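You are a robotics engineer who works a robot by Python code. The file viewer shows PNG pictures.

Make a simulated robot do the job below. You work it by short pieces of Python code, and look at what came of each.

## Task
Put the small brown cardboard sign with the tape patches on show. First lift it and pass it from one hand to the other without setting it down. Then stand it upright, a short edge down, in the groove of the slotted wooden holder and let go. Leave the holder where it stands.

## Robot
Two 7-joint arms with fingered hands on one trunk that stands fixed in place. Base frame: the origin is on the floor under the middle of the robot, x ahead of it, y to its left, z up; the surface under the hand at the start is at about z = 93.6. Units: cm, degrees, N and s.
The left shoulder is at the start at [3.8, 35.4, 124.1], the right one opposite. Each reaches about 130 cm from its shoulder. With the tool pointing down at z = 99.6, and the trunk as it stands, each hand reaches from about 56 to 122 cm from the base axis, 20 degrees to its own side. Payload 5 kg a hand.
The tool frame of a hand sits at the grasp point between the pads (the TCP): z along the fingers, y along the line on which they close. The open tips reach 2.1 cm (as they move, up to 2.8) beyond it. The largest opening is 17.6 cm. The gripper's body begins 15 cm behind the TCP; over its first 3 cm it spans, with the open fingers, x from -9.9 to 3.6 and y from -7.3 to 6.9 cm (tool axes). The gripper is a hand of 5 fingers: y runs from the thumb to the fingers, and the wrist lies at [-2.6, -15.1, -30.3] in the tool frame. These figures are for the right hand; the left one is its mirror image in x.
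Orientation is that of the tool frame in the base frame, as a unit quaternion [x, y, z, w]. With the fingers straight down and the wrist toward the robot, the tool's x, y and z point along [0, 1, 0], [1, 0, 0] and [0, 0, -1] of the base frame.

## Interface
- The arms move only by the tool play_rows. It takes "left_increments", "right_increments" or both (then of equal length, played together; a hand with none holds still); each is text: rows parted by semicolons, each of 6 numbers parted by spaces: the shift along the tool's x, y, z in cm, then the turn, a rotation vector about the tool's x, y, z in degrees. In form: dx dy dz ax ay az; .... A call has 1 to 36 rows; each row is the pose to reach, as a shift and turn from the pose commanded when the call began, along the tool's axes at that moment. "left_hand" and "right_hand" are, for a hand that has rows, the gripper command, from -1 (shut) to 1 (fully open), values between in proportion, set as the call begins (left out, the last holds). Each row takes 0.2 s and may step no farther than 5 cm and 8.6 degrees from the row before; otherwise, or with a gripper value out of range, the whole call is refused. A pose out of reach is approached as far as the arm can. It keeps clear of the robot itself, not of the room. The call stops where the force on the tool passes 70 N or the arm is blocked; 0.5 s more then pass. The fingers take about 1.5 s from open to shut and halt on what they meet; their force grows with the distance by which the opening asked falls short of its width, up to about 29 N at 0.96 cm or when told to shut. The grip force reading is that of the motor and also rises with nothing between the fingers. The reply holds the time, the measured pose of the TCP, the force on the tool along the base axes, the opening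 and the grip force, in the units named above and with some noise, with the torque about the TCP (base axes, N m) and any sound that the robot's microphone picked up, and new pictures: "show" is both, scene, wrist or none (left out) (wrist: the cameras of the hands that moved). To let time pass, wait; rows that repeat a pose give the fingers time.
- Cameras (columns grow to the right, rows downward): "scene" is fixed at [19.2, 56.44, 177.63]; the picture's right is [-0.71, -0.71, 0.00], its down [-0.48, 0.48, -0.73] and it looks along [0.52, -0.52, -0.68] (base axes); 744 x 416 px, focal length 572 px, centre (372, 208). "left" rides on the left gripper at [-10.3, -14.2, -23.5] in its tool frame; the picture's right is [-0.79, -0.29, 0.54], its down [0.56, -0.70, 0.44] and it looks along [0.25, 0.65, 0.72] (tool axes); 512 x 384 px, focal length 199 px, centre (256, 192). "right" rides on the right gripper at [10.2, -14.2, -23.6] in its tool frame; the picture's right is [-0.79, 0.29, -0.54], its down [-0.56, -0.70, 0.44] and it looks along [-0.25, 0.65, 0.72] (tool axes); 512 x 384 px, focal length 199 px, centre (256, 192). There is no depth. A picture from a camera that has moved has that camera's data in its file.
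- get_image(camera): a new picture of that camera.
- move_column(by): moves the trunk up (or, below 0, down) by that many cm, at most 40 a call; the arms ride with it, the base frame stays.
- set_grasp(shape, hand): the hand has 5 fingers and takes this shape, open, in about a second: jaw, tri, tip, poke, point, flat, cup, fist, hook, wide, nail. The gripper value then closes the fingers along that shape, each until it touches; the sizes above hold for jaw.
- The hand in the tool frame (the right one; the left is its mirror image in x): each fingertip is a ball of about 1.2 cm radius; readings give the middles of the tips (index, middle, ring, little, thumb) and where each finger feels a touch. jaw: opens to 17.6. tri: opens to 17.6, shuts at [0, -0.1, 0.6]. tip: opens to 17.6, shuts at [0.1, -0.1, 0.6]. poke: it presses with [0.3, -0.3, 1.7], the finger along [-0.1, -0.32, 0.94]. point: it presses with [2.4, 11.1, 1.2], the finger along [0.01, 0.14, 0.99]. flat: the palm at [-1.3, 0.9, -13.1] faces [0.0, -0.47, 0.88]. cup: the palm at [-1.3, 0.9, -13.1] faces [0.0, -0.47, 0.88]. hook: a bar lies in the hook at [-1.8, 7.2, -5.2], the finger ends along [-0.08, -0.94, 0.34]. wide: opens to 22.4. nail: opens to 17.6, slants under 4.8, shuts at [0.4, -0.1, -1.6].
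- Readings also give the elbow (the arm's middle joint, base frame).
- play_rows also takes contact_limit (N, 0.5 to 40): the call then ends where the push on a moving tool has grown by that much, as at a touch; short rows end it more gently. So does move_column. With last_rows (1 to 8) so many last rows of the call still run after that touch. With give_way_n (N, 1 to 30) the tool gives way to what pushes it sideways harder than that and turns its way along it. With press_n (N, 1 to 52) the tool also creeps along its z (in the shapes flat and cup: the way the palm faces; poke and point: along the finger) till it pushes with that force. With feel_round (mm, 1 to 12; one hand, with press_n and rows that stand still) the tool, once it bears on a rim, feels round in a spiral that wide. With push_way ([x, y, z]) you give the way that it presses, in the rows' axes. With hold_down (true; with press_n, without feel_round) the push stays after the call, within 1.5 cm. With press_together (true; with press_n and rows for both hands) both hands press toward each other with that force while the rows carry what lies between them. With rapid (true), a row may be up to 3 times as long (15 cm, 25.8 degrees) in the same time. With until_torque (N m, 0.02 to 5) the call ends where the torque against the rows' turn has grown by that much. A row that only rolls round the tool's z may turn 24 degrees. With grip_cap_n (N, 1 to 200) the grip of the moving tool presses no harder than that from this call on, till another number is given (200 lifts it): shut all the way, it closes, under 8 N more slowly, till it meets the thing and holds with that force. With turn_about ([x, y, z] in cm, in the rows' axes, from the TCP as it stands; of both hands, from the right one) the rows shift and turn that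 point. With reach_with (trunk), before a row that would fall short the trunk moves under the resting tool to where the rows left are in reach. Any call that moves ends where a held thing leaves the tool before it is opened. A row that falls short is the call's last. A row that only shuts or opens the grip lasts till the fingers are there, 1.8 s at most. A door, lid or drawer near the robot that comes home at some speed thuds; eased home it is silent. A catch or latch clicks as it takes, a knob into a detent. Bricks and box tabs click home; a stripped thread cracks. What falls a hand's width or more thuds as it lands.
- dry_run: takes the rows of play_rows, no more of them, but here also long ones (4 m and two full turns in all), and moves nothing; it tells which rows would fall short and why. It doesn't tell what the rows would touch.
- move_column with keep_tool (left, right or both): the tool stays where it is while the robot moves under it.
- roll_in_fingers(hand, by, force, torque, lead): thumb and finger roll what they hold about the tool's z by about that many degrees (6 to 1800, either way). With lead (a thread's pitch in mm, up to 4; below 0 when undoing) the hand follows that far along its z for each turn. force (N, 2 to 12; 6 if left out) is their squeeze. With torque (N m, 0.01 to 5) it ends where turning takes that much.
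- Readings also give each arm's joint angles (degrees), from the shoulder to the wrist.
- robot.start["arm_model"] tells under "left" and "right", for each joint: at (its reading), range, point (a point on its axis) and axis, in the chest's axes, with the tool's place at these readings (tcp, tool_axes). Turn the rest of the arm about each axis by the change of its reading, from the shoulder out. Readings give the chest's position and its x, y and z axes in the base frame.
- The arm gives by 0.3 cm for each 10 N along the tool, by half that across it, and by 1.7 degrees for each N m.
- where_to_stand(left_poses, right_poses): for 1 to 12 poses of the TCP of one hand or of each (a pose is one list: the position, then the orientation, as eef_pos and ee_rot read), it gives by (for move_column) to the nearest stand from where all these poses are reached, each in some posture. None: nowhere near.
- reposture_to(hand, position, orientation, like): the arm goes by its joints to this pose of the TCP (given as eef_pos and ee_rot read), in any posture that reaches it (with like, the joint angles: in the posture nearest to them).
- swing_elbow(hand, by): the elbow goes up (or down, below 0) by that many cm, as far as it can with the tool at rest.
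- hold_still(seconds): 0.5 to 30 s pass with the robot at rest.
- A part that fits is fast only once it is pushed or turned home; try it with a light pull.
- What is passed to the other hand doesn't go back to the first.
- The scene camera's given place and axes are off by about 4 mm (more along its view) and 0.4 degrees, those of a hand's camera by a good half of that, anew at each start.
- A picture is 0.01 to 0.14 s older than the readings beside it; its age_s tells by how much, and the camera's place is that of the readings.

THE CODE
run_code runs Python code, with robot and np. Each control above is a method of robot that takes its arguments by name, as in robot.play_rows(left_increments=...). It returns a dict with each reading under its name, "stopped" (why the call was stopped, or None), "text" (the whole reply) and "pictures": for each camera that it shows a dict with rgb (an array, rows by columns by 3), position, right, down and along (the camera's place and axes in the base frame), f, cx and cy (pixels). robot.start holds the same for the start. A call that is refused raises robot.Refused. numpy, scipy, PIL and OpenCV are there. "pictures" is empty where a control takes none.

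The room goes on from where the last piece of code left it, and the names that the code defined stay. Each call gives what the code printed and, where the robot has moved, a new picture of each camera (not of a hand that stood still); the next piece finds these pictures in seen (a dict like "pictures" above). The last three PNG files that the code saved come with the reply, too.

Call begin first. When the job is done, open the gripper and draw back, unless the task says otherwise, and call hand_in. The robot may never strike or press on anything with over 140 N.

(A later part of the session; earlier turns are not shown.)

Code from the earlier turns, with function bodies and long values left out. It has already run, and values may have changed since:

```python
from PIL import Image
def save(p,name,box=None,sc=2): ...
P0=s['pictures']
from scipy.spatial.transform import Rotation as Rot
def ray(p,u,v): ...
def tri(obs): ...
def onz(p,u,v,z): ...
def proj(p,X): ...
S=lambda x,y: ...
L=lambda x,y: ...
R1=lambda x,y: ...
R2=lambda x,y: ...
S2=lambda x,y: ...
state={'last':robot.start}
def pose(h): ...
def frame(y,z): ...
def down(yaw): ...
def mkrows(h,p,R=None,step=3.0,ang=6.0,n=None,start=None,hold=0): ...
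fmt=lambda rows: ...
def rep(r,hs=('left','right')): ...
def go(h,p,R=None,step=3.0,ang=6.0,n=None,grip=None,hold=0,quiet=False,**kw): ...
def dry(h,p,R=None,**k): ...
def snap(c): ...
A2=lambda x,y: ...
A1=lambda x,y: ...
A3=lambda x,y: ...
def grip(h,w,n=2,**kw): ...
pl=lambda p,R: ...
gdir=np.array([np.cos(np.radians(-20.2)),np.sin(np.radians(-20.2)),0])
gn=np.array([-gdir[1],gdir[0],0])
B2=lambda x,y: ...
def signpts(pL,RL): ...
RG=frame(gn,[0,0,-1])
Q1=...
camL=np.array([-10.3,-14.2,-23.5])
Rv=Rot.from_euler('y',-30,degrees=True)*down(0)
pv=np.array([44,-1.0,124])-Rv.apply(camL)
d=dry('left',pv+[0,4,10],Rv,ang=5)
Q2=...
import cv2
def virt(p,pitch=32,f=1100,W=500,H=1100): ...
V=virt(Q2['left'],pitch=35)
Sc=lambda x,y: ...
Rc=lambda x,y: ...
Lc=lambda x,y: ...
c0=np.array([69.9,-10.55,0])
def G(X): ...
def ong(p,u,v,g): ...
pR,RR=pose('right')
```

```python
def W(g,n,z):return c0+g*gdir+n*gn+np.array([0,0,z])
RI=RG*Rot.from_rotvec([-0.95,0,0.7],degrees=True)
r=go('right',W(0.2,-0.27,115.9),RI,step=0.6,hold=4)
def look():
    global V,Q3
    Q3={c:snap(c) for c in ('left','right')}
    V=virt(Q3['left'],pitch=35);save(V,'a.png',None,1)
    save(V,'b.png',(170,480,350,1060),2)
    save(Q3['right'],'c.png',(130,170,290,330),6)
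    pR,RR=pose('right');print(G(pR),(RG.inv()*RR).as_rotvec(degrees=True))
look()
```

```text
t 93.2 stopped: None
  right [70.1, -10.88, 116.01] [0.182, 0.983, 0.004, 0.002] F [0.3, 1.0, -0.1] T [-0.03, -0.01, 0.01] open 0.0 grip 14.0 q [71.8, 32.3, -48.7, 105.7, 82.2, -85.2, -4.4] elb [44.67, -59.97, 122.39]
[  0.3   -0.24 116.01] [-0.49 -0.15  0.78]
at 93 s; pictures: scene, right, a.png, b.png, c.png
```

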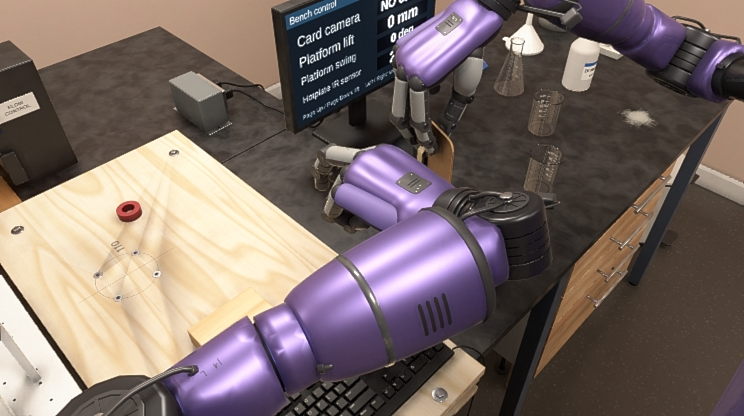

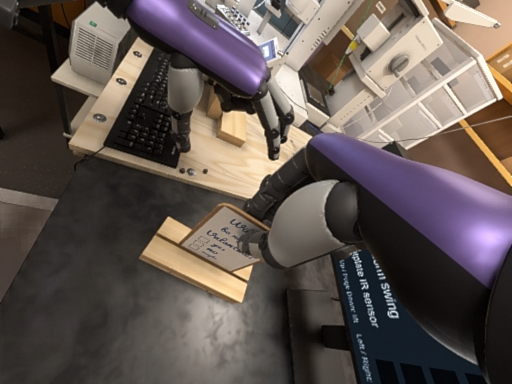

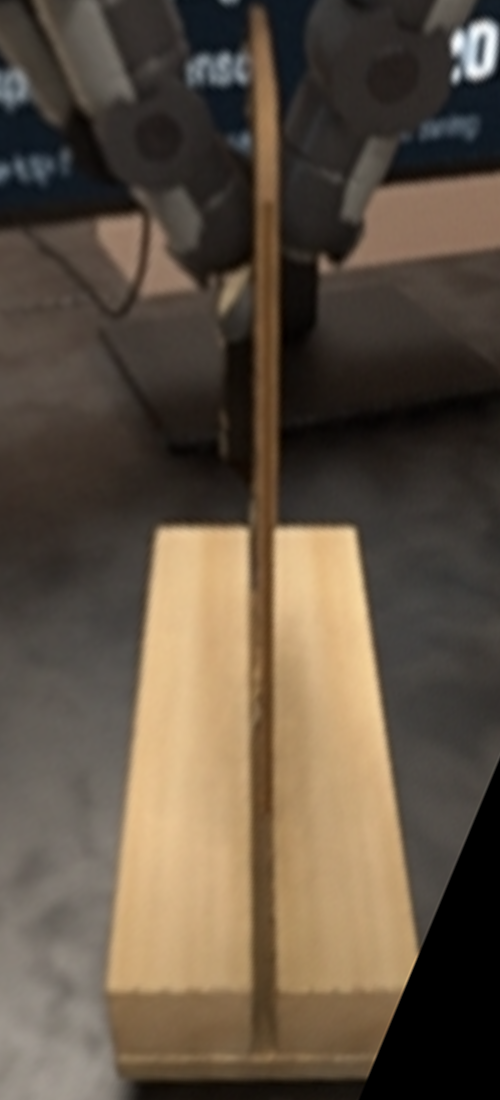

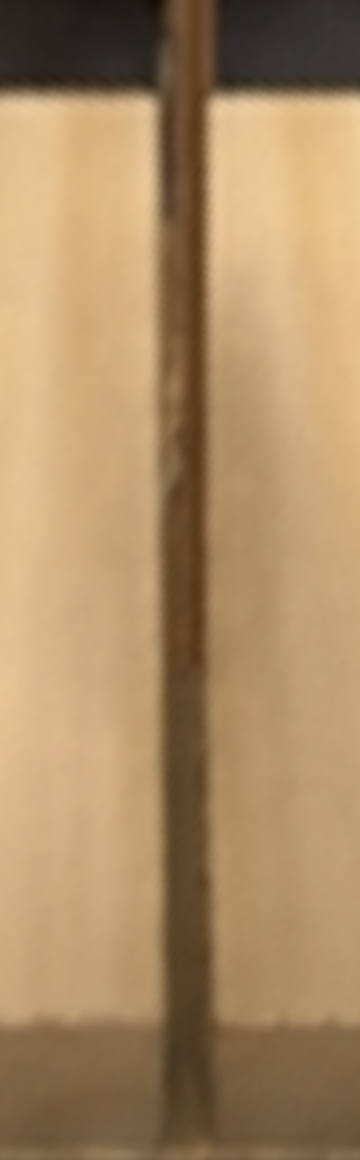

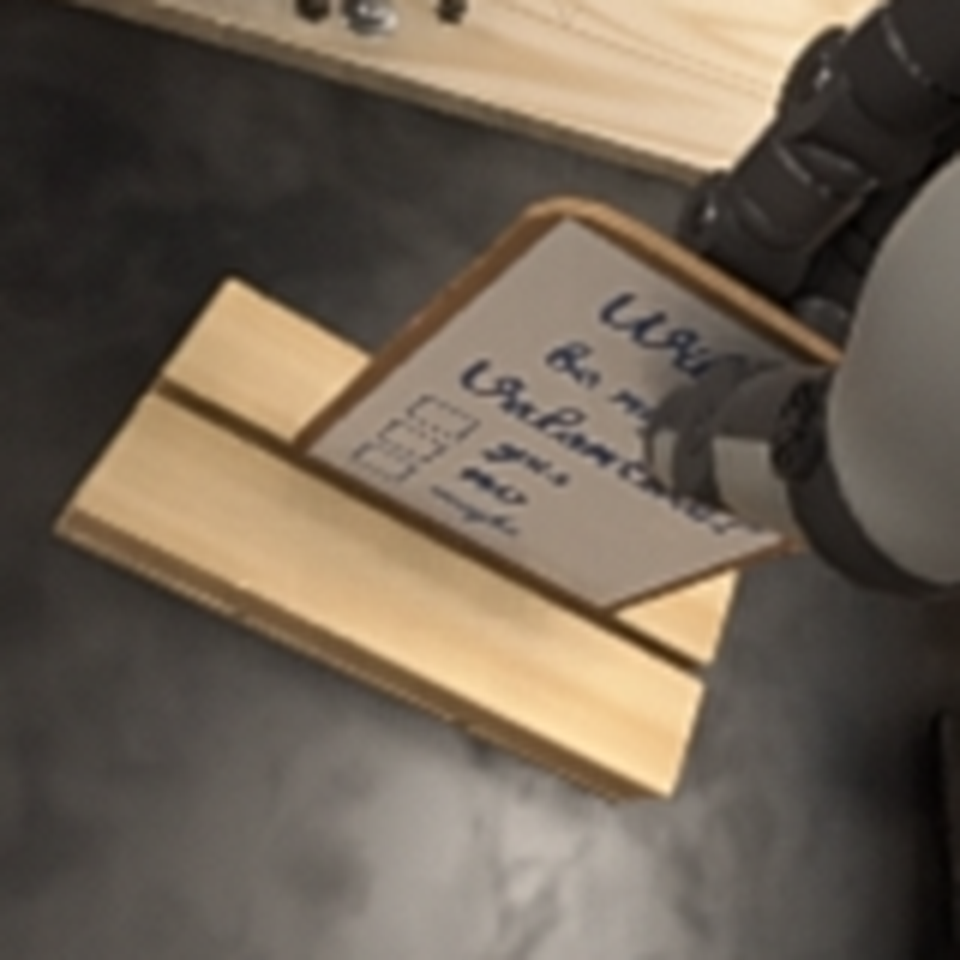

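```python
def rel(h,rows,**kw):
    r=robot.play_rows(**{h+'_increments':fmt(rows)},**kw);state['last']=r;rep(r,(h,));print(r.get(h+'_touch'),r.get(h+'_mean force'));return r
r=rel('right',[[0,0.08,0,-0.1,0,0.4]]*3)
pR,RR=pose('right');print(G(pR),(RG.inv()*RR).as_rotvec(degrees=True))
dz=RR.inv().apply([0,0,-1])
r=rel('right',[np.r_[dz*0.15*k,0,0,0] for k in range(1,15)],contact_limit=3)
look()
```

```text
t 93.9 stopped: None
  right [69.94, -10.7, 116.02] [0.187, 0.982, 0.008, 0.004] F [0.8, 0.1, 0.5] T [0.0, 0.0, 0.0] open 0.0 grip 14.0 q [71.5, 32.4, -48.7, 106.1, 81.7, -84.7, -3.8] elb [44.77, -59.66, 122.48]
[[1.54, 0.05, 0.67], [-1.48, 0.11, 0.61], None, None, [-0.03, -0.17, 0.64]] [-0.09, 0.22, 0.09]
[  0.09  -0.13 116.02] [-0.98 -0.29  1.36]
t 97.1 stopped: None
  right [70.02, -10.87, 114.0] [0.187, 0.982, 0.009, 0.004] F [-0.2, -0.3, 0.4] T [-0.01, 0.04, -0.01] open 0.0 grip 14.9 q [69.9, 32.8, -49.1, 106.6, 80.7, -83.6, -4.4] elb [43.97, -60.4, 121.48]
[[1.56, 0.06, 0.77], [-1.47, 0.18, 0.55], None, None, [0.0, -0.12, 0.63]] None
[  0.22  -0.26 114.  ] [-1.1  -0.27  1.36]
at 97 s; pictures: scene, right, a.png, b.png, c.png
```

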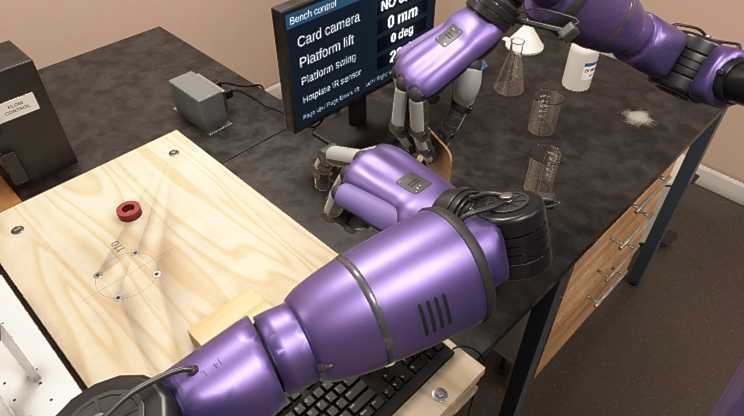

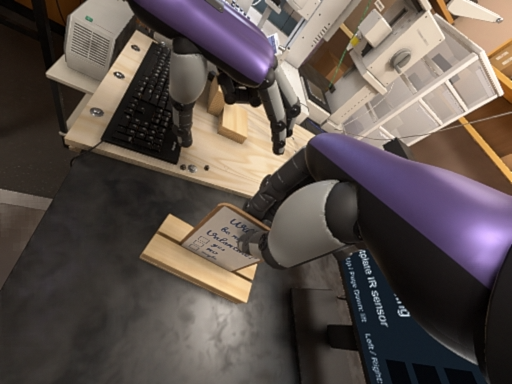

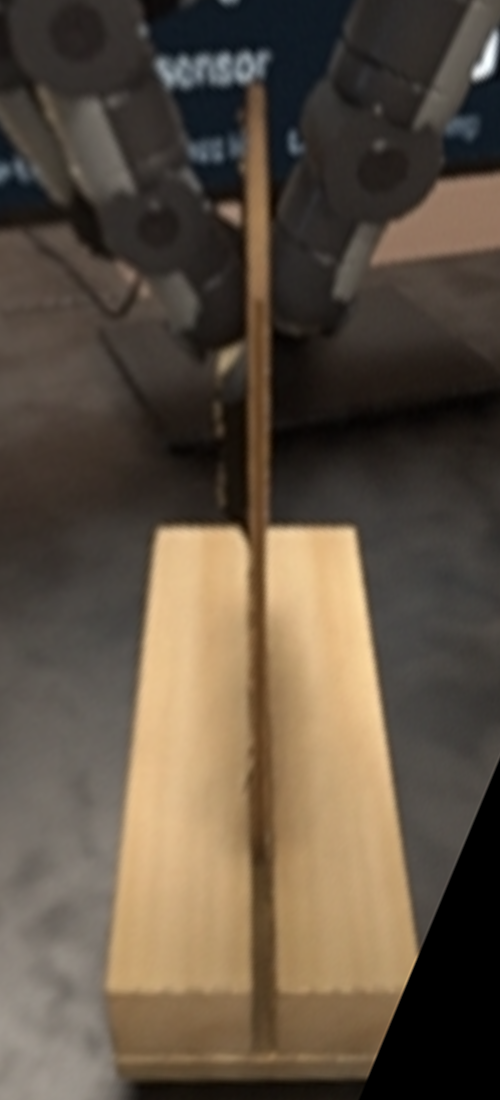

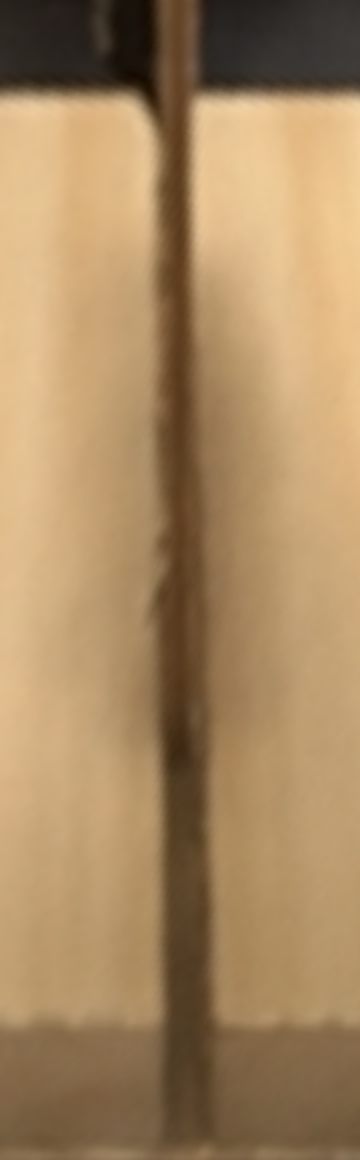

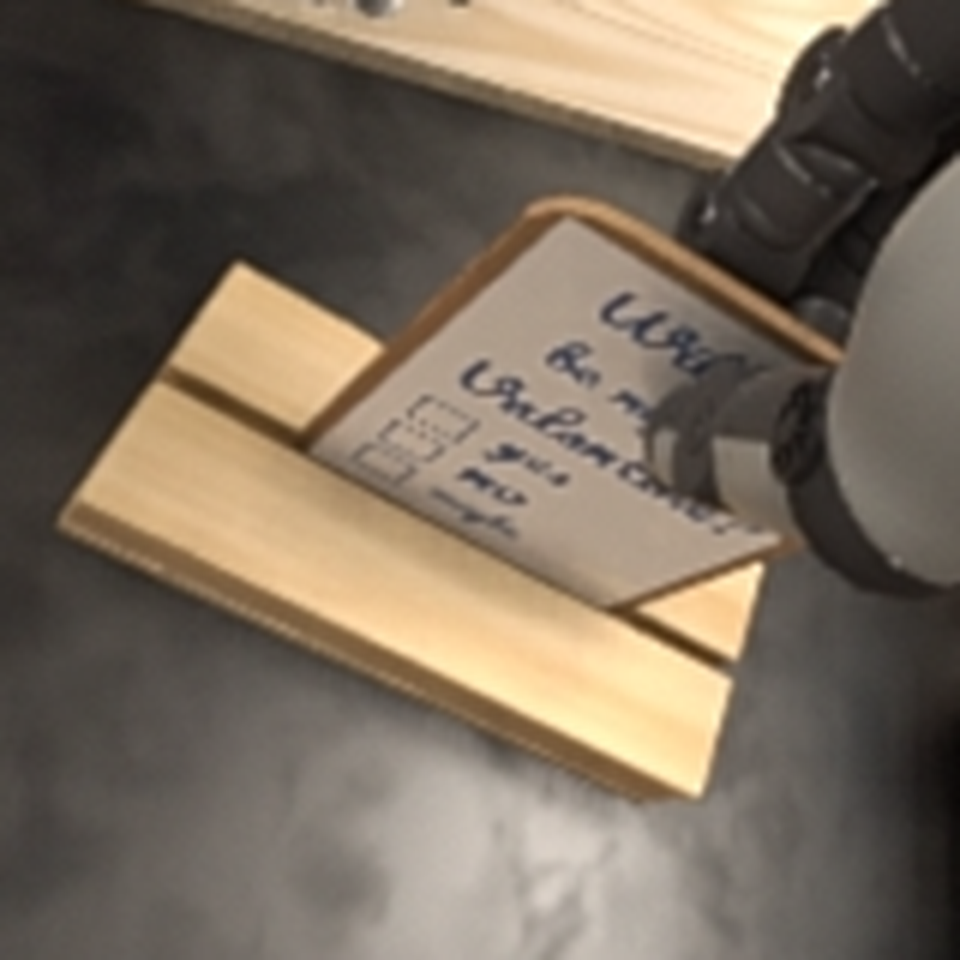

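```python
pR,RR=pose('right')
dz=RR.inv().apply([0,0,-1]);dn_=RR.inv().apply(gn)
r=rel('right',[np.r_[dz*0.12*k-dn_*0.08*min(1,k/4),0,0,0] for k in range(1,28)],contact_limit=3)
print(r['text'][:400])
r=robot.hold_still(seconds=1);state['last']=r;rep(r,('right',));print(r.get('right_mean force'))
look()
```

```text
t 102.1 stopped: stopped in row 22 (right hand): the force on the tool changed by as much as was asked; the commanded pose now lies on the row's line, as far along as the tool got
  right [69.94, -10.79, 111.52] [0.187, 0.982, 0.008, 0.004] F [-0.2, 1.0, 0.9] T [0.02, -0.01, -0.01] open 0.0 grip 15.1 q [67.9, 33.4, -49.6, 107.2, 79.4, -82.2, -5.1] elb [43.27, -60.32, 119.8]
[[1.5, 0.11, 0.71], [-1.57, 0.19, 0.57], None, None, [-0.01, -0.15, 0.6]] None
time_s: 102.1
left_eef_pos: [67.81, 9.46, 111.0]
left_ee_rot: [0.683, 0.683, 0.183, 0.181]
left_force: [-0.8, 0.0, 0.0]
left_ft_torque: [0.01, -0.01, 0.04]
left_opening: 15.9
left_grip_force: 0.2
left_shape: tri
left_fingertips: [[-1.46, 9.19, 0.69], [1.46, 9.17, 0.66], [4.43, -1.29, -9.67], [6.4, -1.45, -10.82], [-0.01, -9.35, 0.54]]
left_joint angles: [81.5, 29.9, -88.0, 136.5, 13.9, -106.7, 92.
t 103.1 stopped: None
  right [69.94, -10.78, 111.52] [0.187, 0.982, 0.008, 0.004] F [0.4, 0.3, 0.0] T [0.0, -0.01, -0.03] open 0.0 grip 15.3 q [67.9, 33.4, -49.6, 107.2, 79.4, -82.2, -5.1] elb [43.27, -60.32, 119.8]
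[0.1, -0.09, 1.09]
[  0.12  -0.2  111.52] [-0.98 -0.29  1.36]
at 103 s; pictures: scene, right, a.png, b.png, c.png
```

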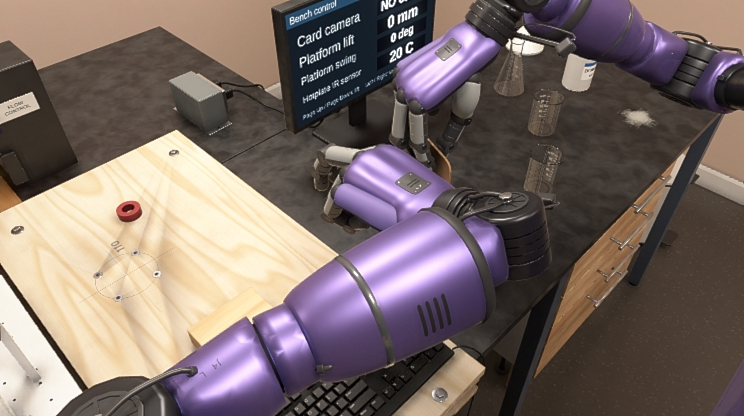

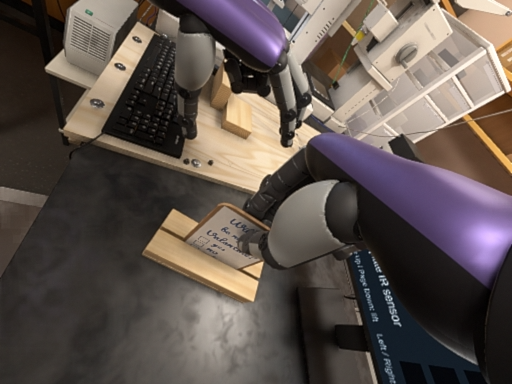

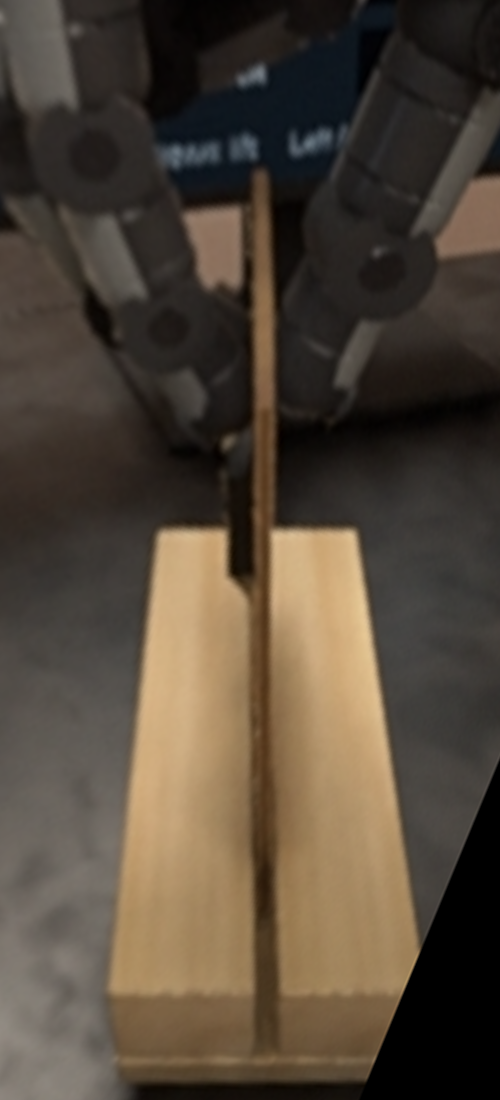

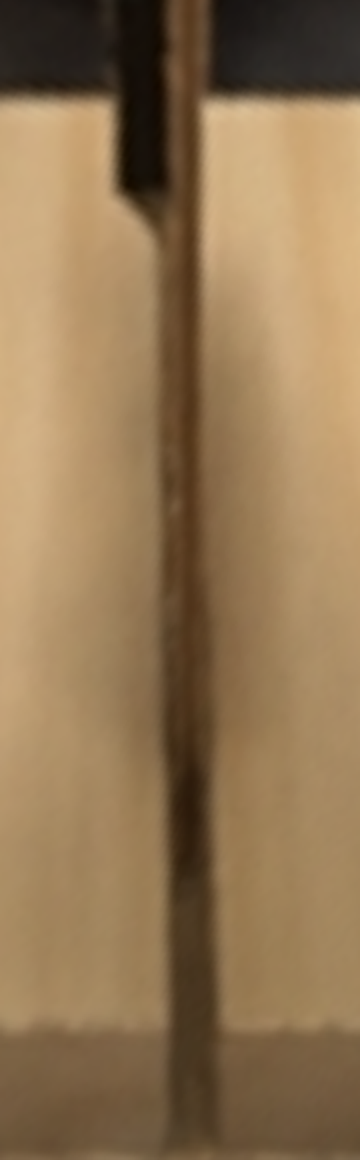

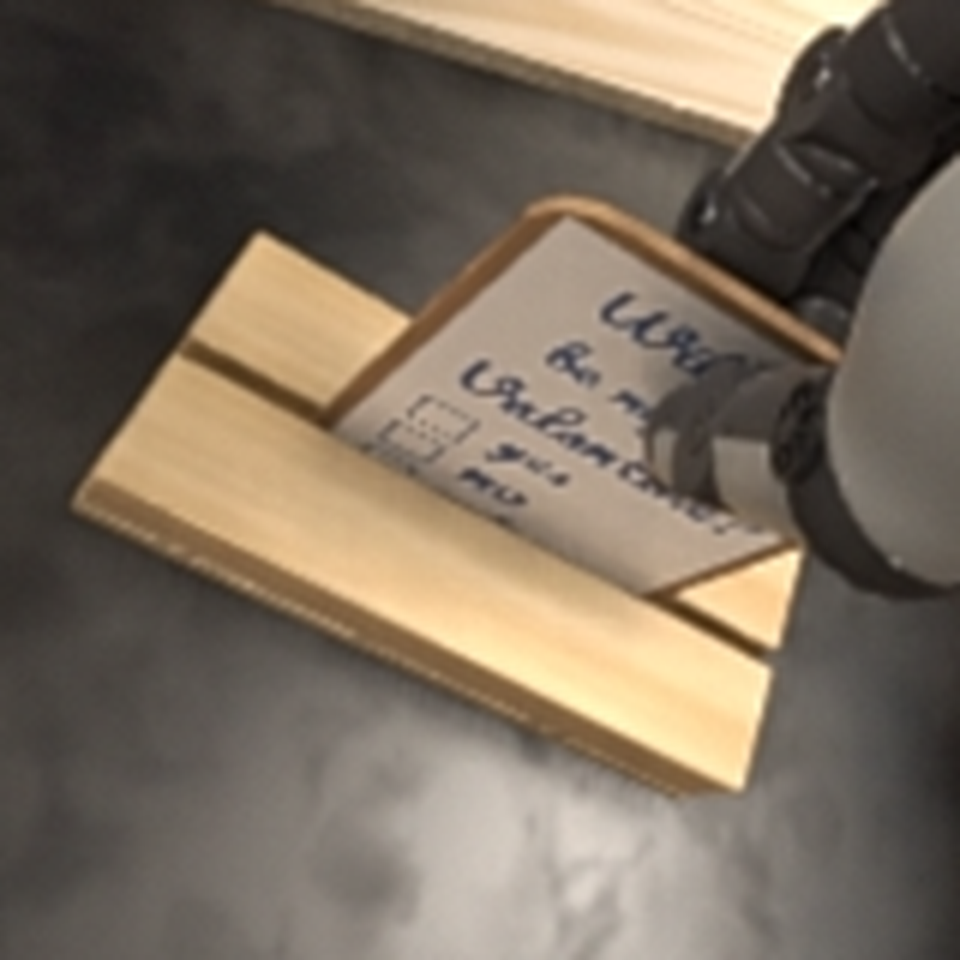

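```python
r=grip('right',1.0,n=3);print(r.get('right_touch'))
r=grip('right',3.0,n=3);print(r.get('right_touch'))
r=grip('right',8.0,n=3);print(r.get('right_touch'))
if not r.get('right_touch'):
    pR,RR=pose('right')
    r=go('right',pR+[0,0,14],RR,step=1.2,hold=2)
look()
```

```text
right open 0.89 grip 0.1 [[1.48, 1.69, 0.71], [-1.44, 1.8, 0.68], [-4.26, -1.18, -9.72], [-6.36, -1.54, -10.99], [-0.02, -1.94, 0.64]] F [-0.5, 0.0, 0.2] None
None
right open 2.75 grip 0.0 [[1.42, 2.72, 0.68], [-1.49, 2.7, 0.7], [-4.26, -1.18, -9.72], [-6.34, -1.34, -10.9], [0.03, -2.88, 0.61]] F [0.4, -0.5, -0.4] None
None
right open 7.88 grip 0.1 [[1.54, 5.2, 0.61], [-1.52, 5.3, 0.65], [-4.26, -1.18, -9.72], [-6.34, -1.34, -10.9], [0.03, -5.42, 0.62]] F [-0.1, 0.1, 0.7] None
None
t 110.4 stopped: None
  right [70.01, -10.81, 125.39] [0.187, 0.982, 0.008, 0.003] F [0.3, 0.1, -1.0] T [0.02, 0.02, 0.01] open 7.87 grip 0.0 q [78.9, 29.8, -45.8, 102.4, 86.2, -90.7, -2.0] elb [46.7, -58.23, 127.82]
[  0.19  -0.21 125.39] [-0.96 -0.18  1.36]
at 110 s; pictures: scene, right, a.png, b.png, c.png
```

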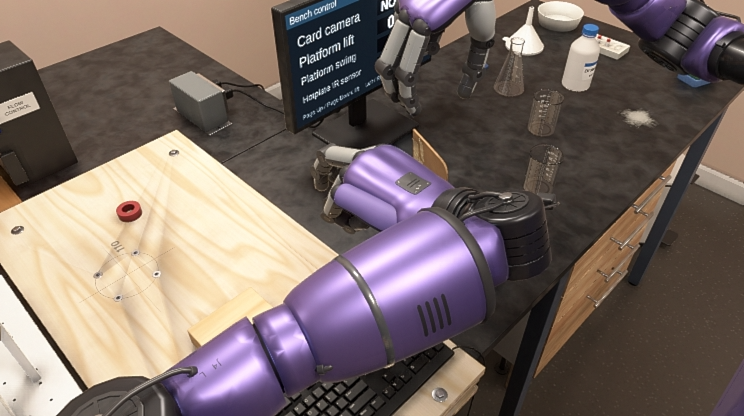

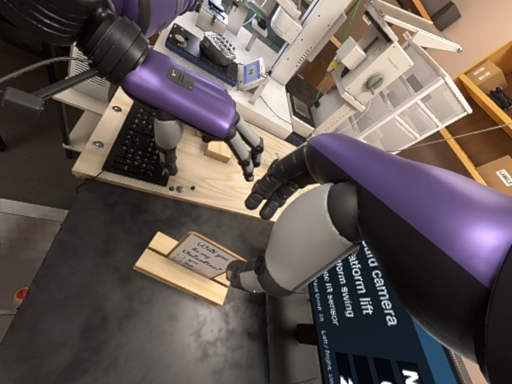

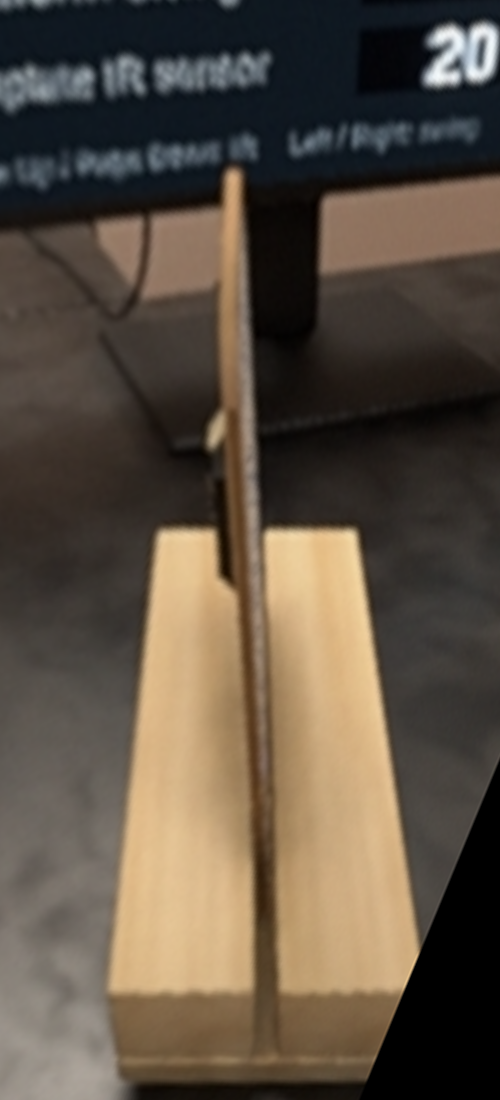

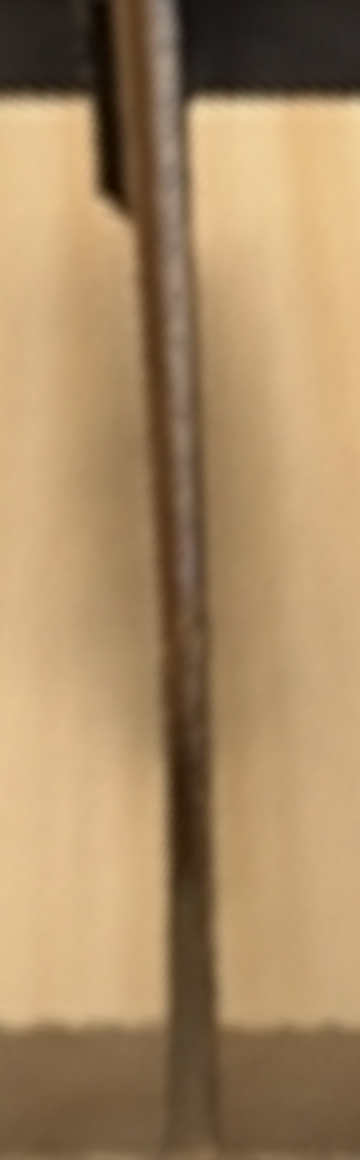

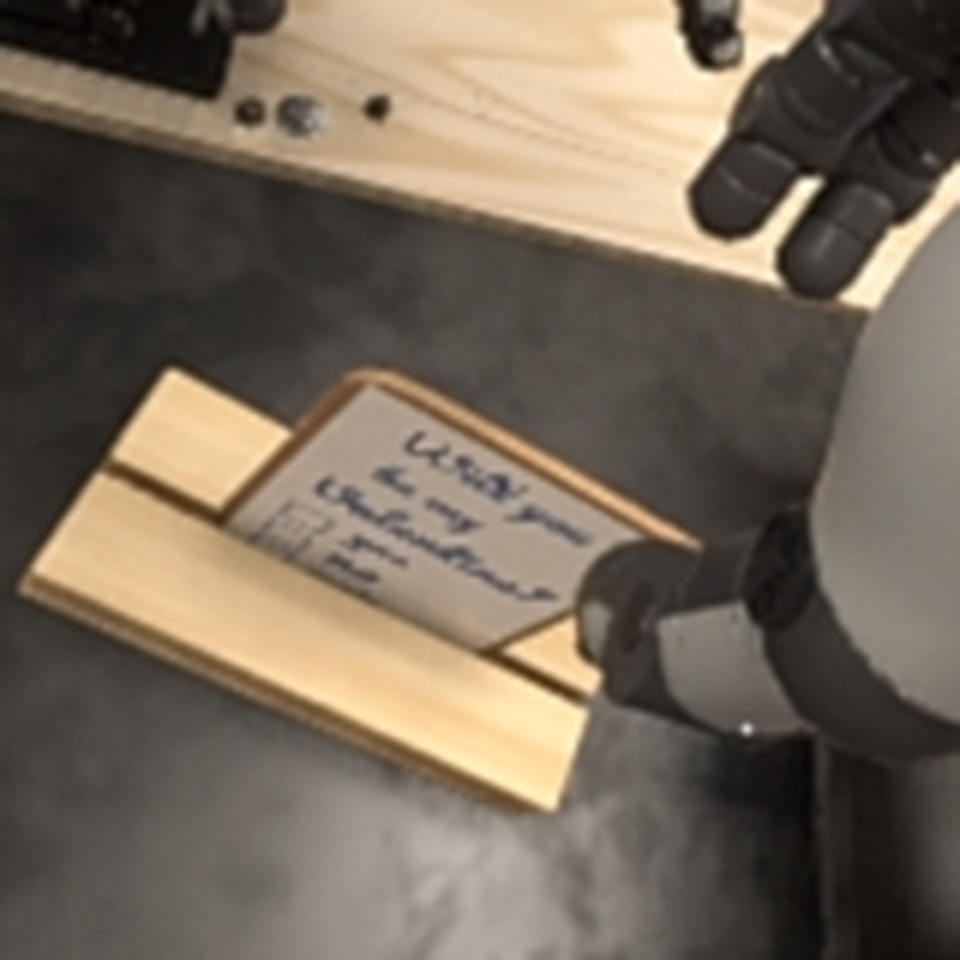

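```python
d=dry('right',[70,-26,135],down(70))
if 'every row is in reach' in d['text']: r=go('right',[70,-26,135],down(70),grip=1)
pL,RL=pose('left')
r=go('left',pL+[0,5,12],RL,step=2)
d=dry('left',[67,55,128],down(0))
if 'every row is in reach' in d['text']: r=go('left',[67,55,128],down(0),grip=1)
r=robot.hold_still(seconds=3);state['last']=r;rep(r)
F=snap('scene')
Image.fromarray(np.vstack([P0['scene']['rgb'],F['rgb']]).astype(np.uint8)).resize((1116,1248),Image.LANCZOS).save('a.png')
Image.fromarray((0.5*P0['scene']['rgb']+0.5*F['rgb']).astype(np.uint8)).resize((1488,832),Image.LANCZOS).save('b.png')
save(F,'c.png',(360,110,500,290),5)
```

```text
every row is in reach
right fingertips at the last pose, as now bent (base frame): [[70.5, -20.7, 134.4], [73.3, -21.7, 134.4], [73.8, -28.7, 144.8], [75.6, -29.5, 146.0], [68.3, -31.1, 134.5]]
t 112.1 stopped: None
  right [70.01, -25.85, 134.91] [0.174, 0.985, 0.005, -0.003] F [-0.2, -0.5, -0.5] T [0.02, 0.04, -0.01] open 17.54 grip 0.0 q [83.7, 38.5, -38.8, 96.0, 97.2, -99.7, -11.7] elb [43.39, -64.84, 132.88]
t 114.0 stopped: None
  left [67.87, 14.49, 122.83] [0.684, 0.684, 0.181, 0.179] F [0.0, 0.4, 0.1] T [-0.01, -0.02, 0.0] open 15.9 grip 0.1 q [89.5, 36.2, -76.4, 139.6, 29.3, -106.4, 86.4] elb [45.13, 62.29, 134.38]
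every row is in reach
left fingertips at the last pose, as now bent (base frame): [[76.1, 53.5, 127.5], [76.1, 56.5, 127.5], [65.5, 59.3, 137.8], [65.4, 61.3, 138.9], [57.5, 54.9, 127.5]]
t 117.9 stopped: None
  left [66.86, 54.96, 127.84] [0.707, 0.707, 0.003, 0.002] F [0.6, -0.3, -0.1] T [0.01, 0.0, 0.0] open 17.0 grip 0.1 q [90.1, 76.2, -58.0, 116.8, 79.0, -88.1, 38.3] elb [17.83, 82.95, 136.76]
t 121.2 stopped: None
  left [66.86, 54.96, 127.85] [0.707, 0.707, 0.003, 0.003] F [-0.1, -0.4, -0.7] T [-0.02, 0.02, 0.01] open 17.0 grip 0.0 q [90.1, 76.2, -58.0, 116.8, 79.0, -88.0, 38.3] elb [17.83, 82.95, 136.76]
  right [70.04, -25.87, 134.93] [0.175, 0.985, 0.001, -0.001] F [-0.5, -0.8, 0.4] T [0.0, 0.03, 0.02] open 17.54 grip 0.0 q [84.0, 38.4, -39.2, 95.9, 97.1, -100.0, -11.7] elb [43.35, -64.58, 133.06]
at 122 s; pictures: scene, right, left, a.png, b.png, c.png
```

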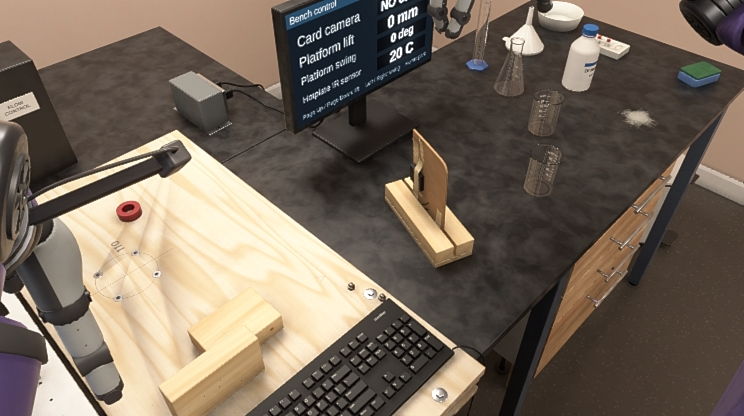

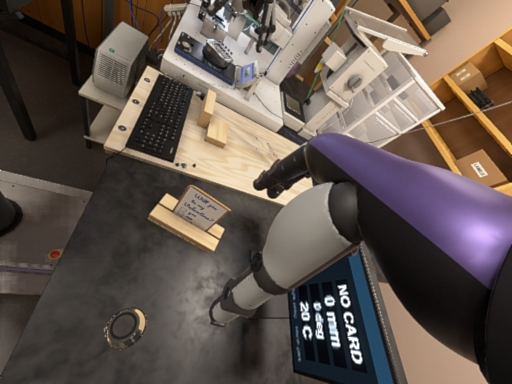

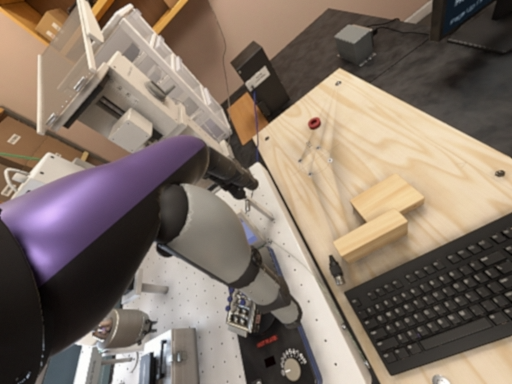

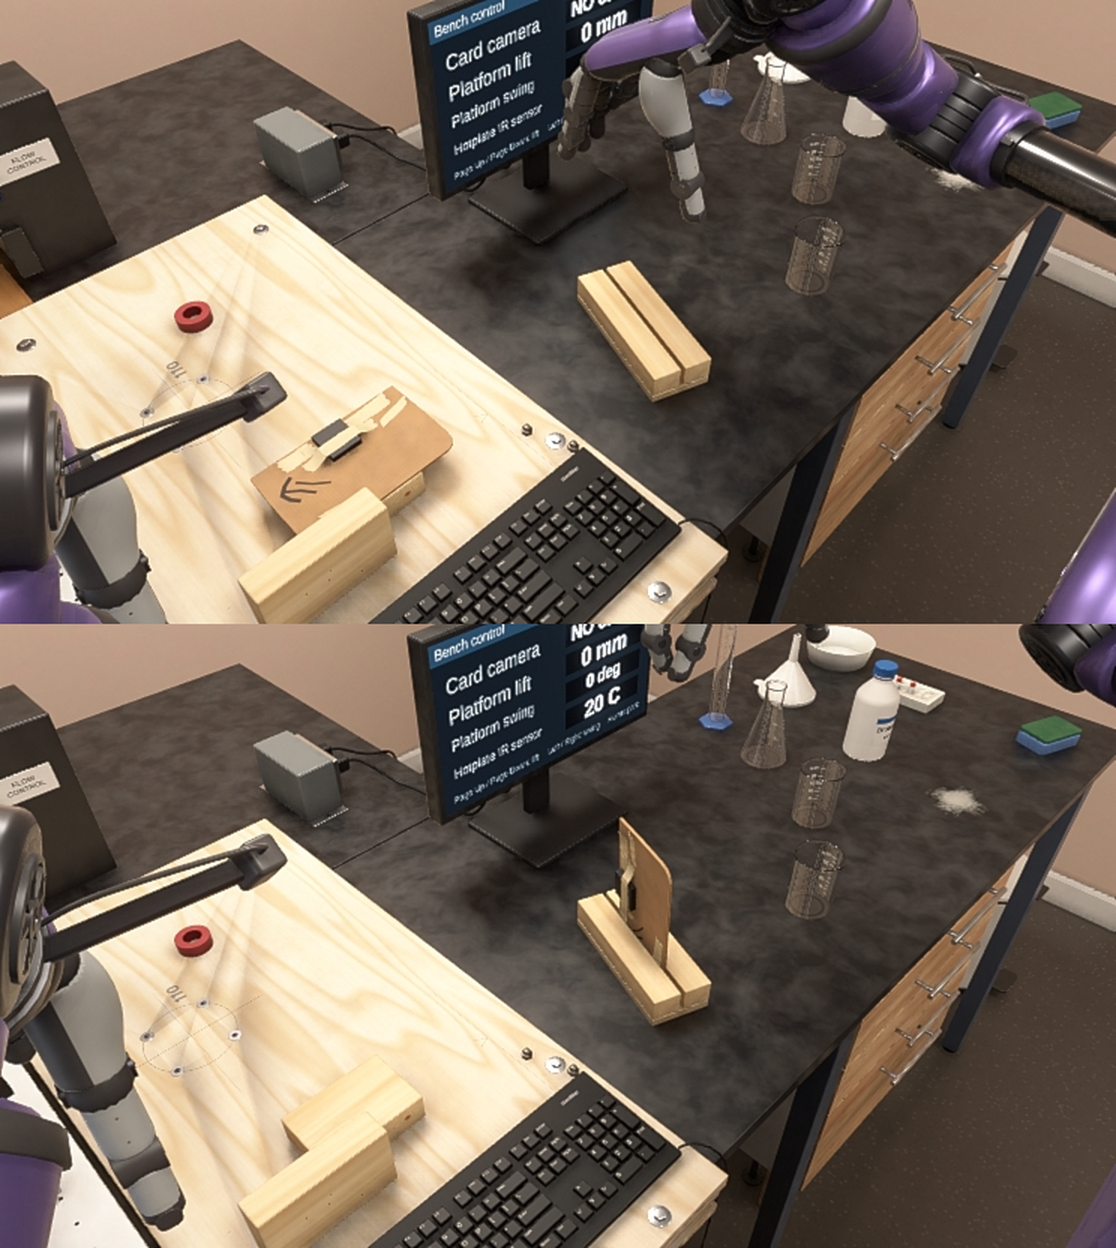

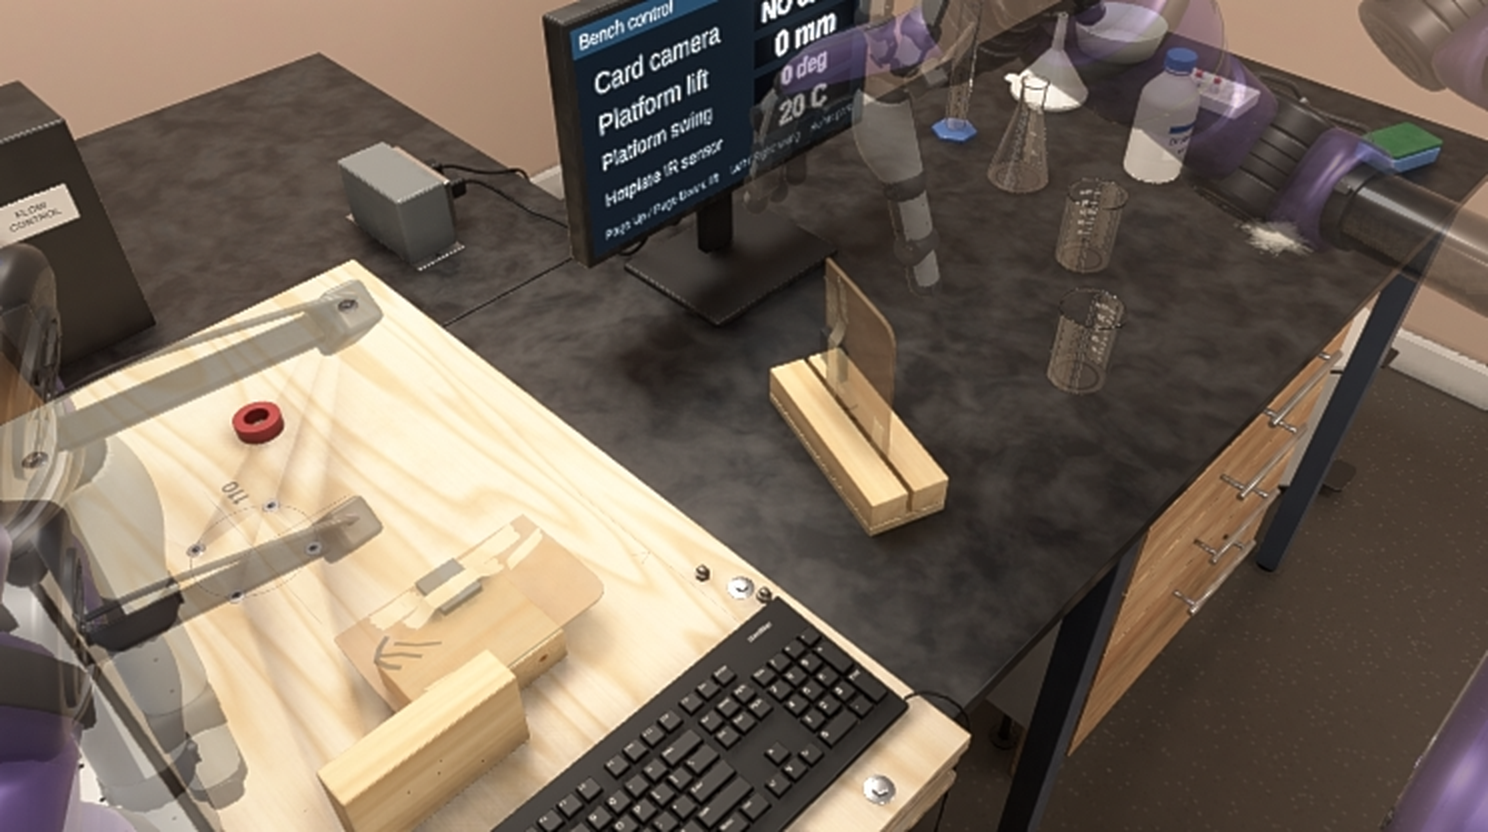

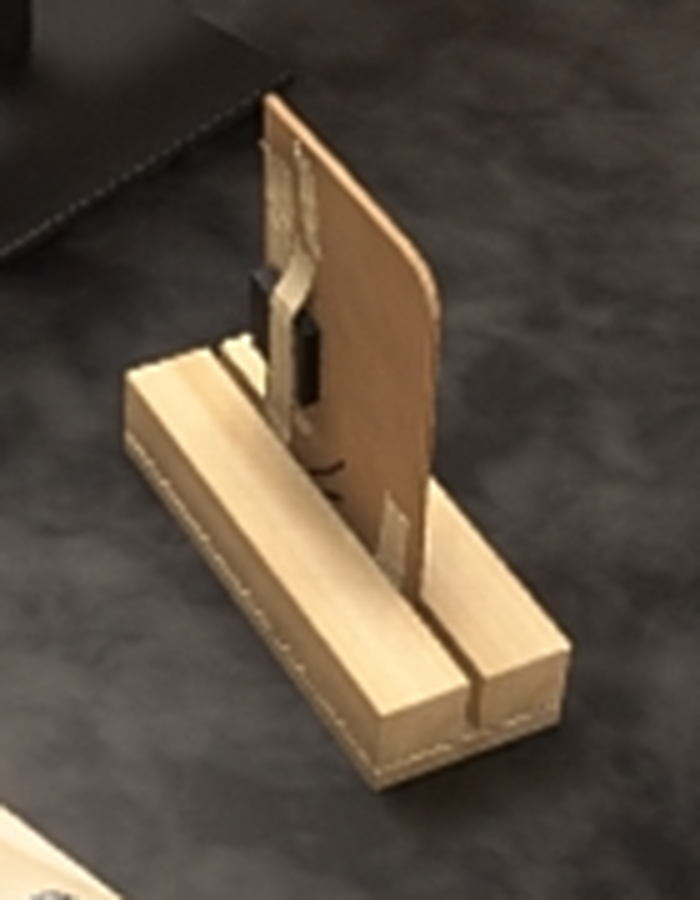

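Request:
hand_in()

```text
Handed in.
```

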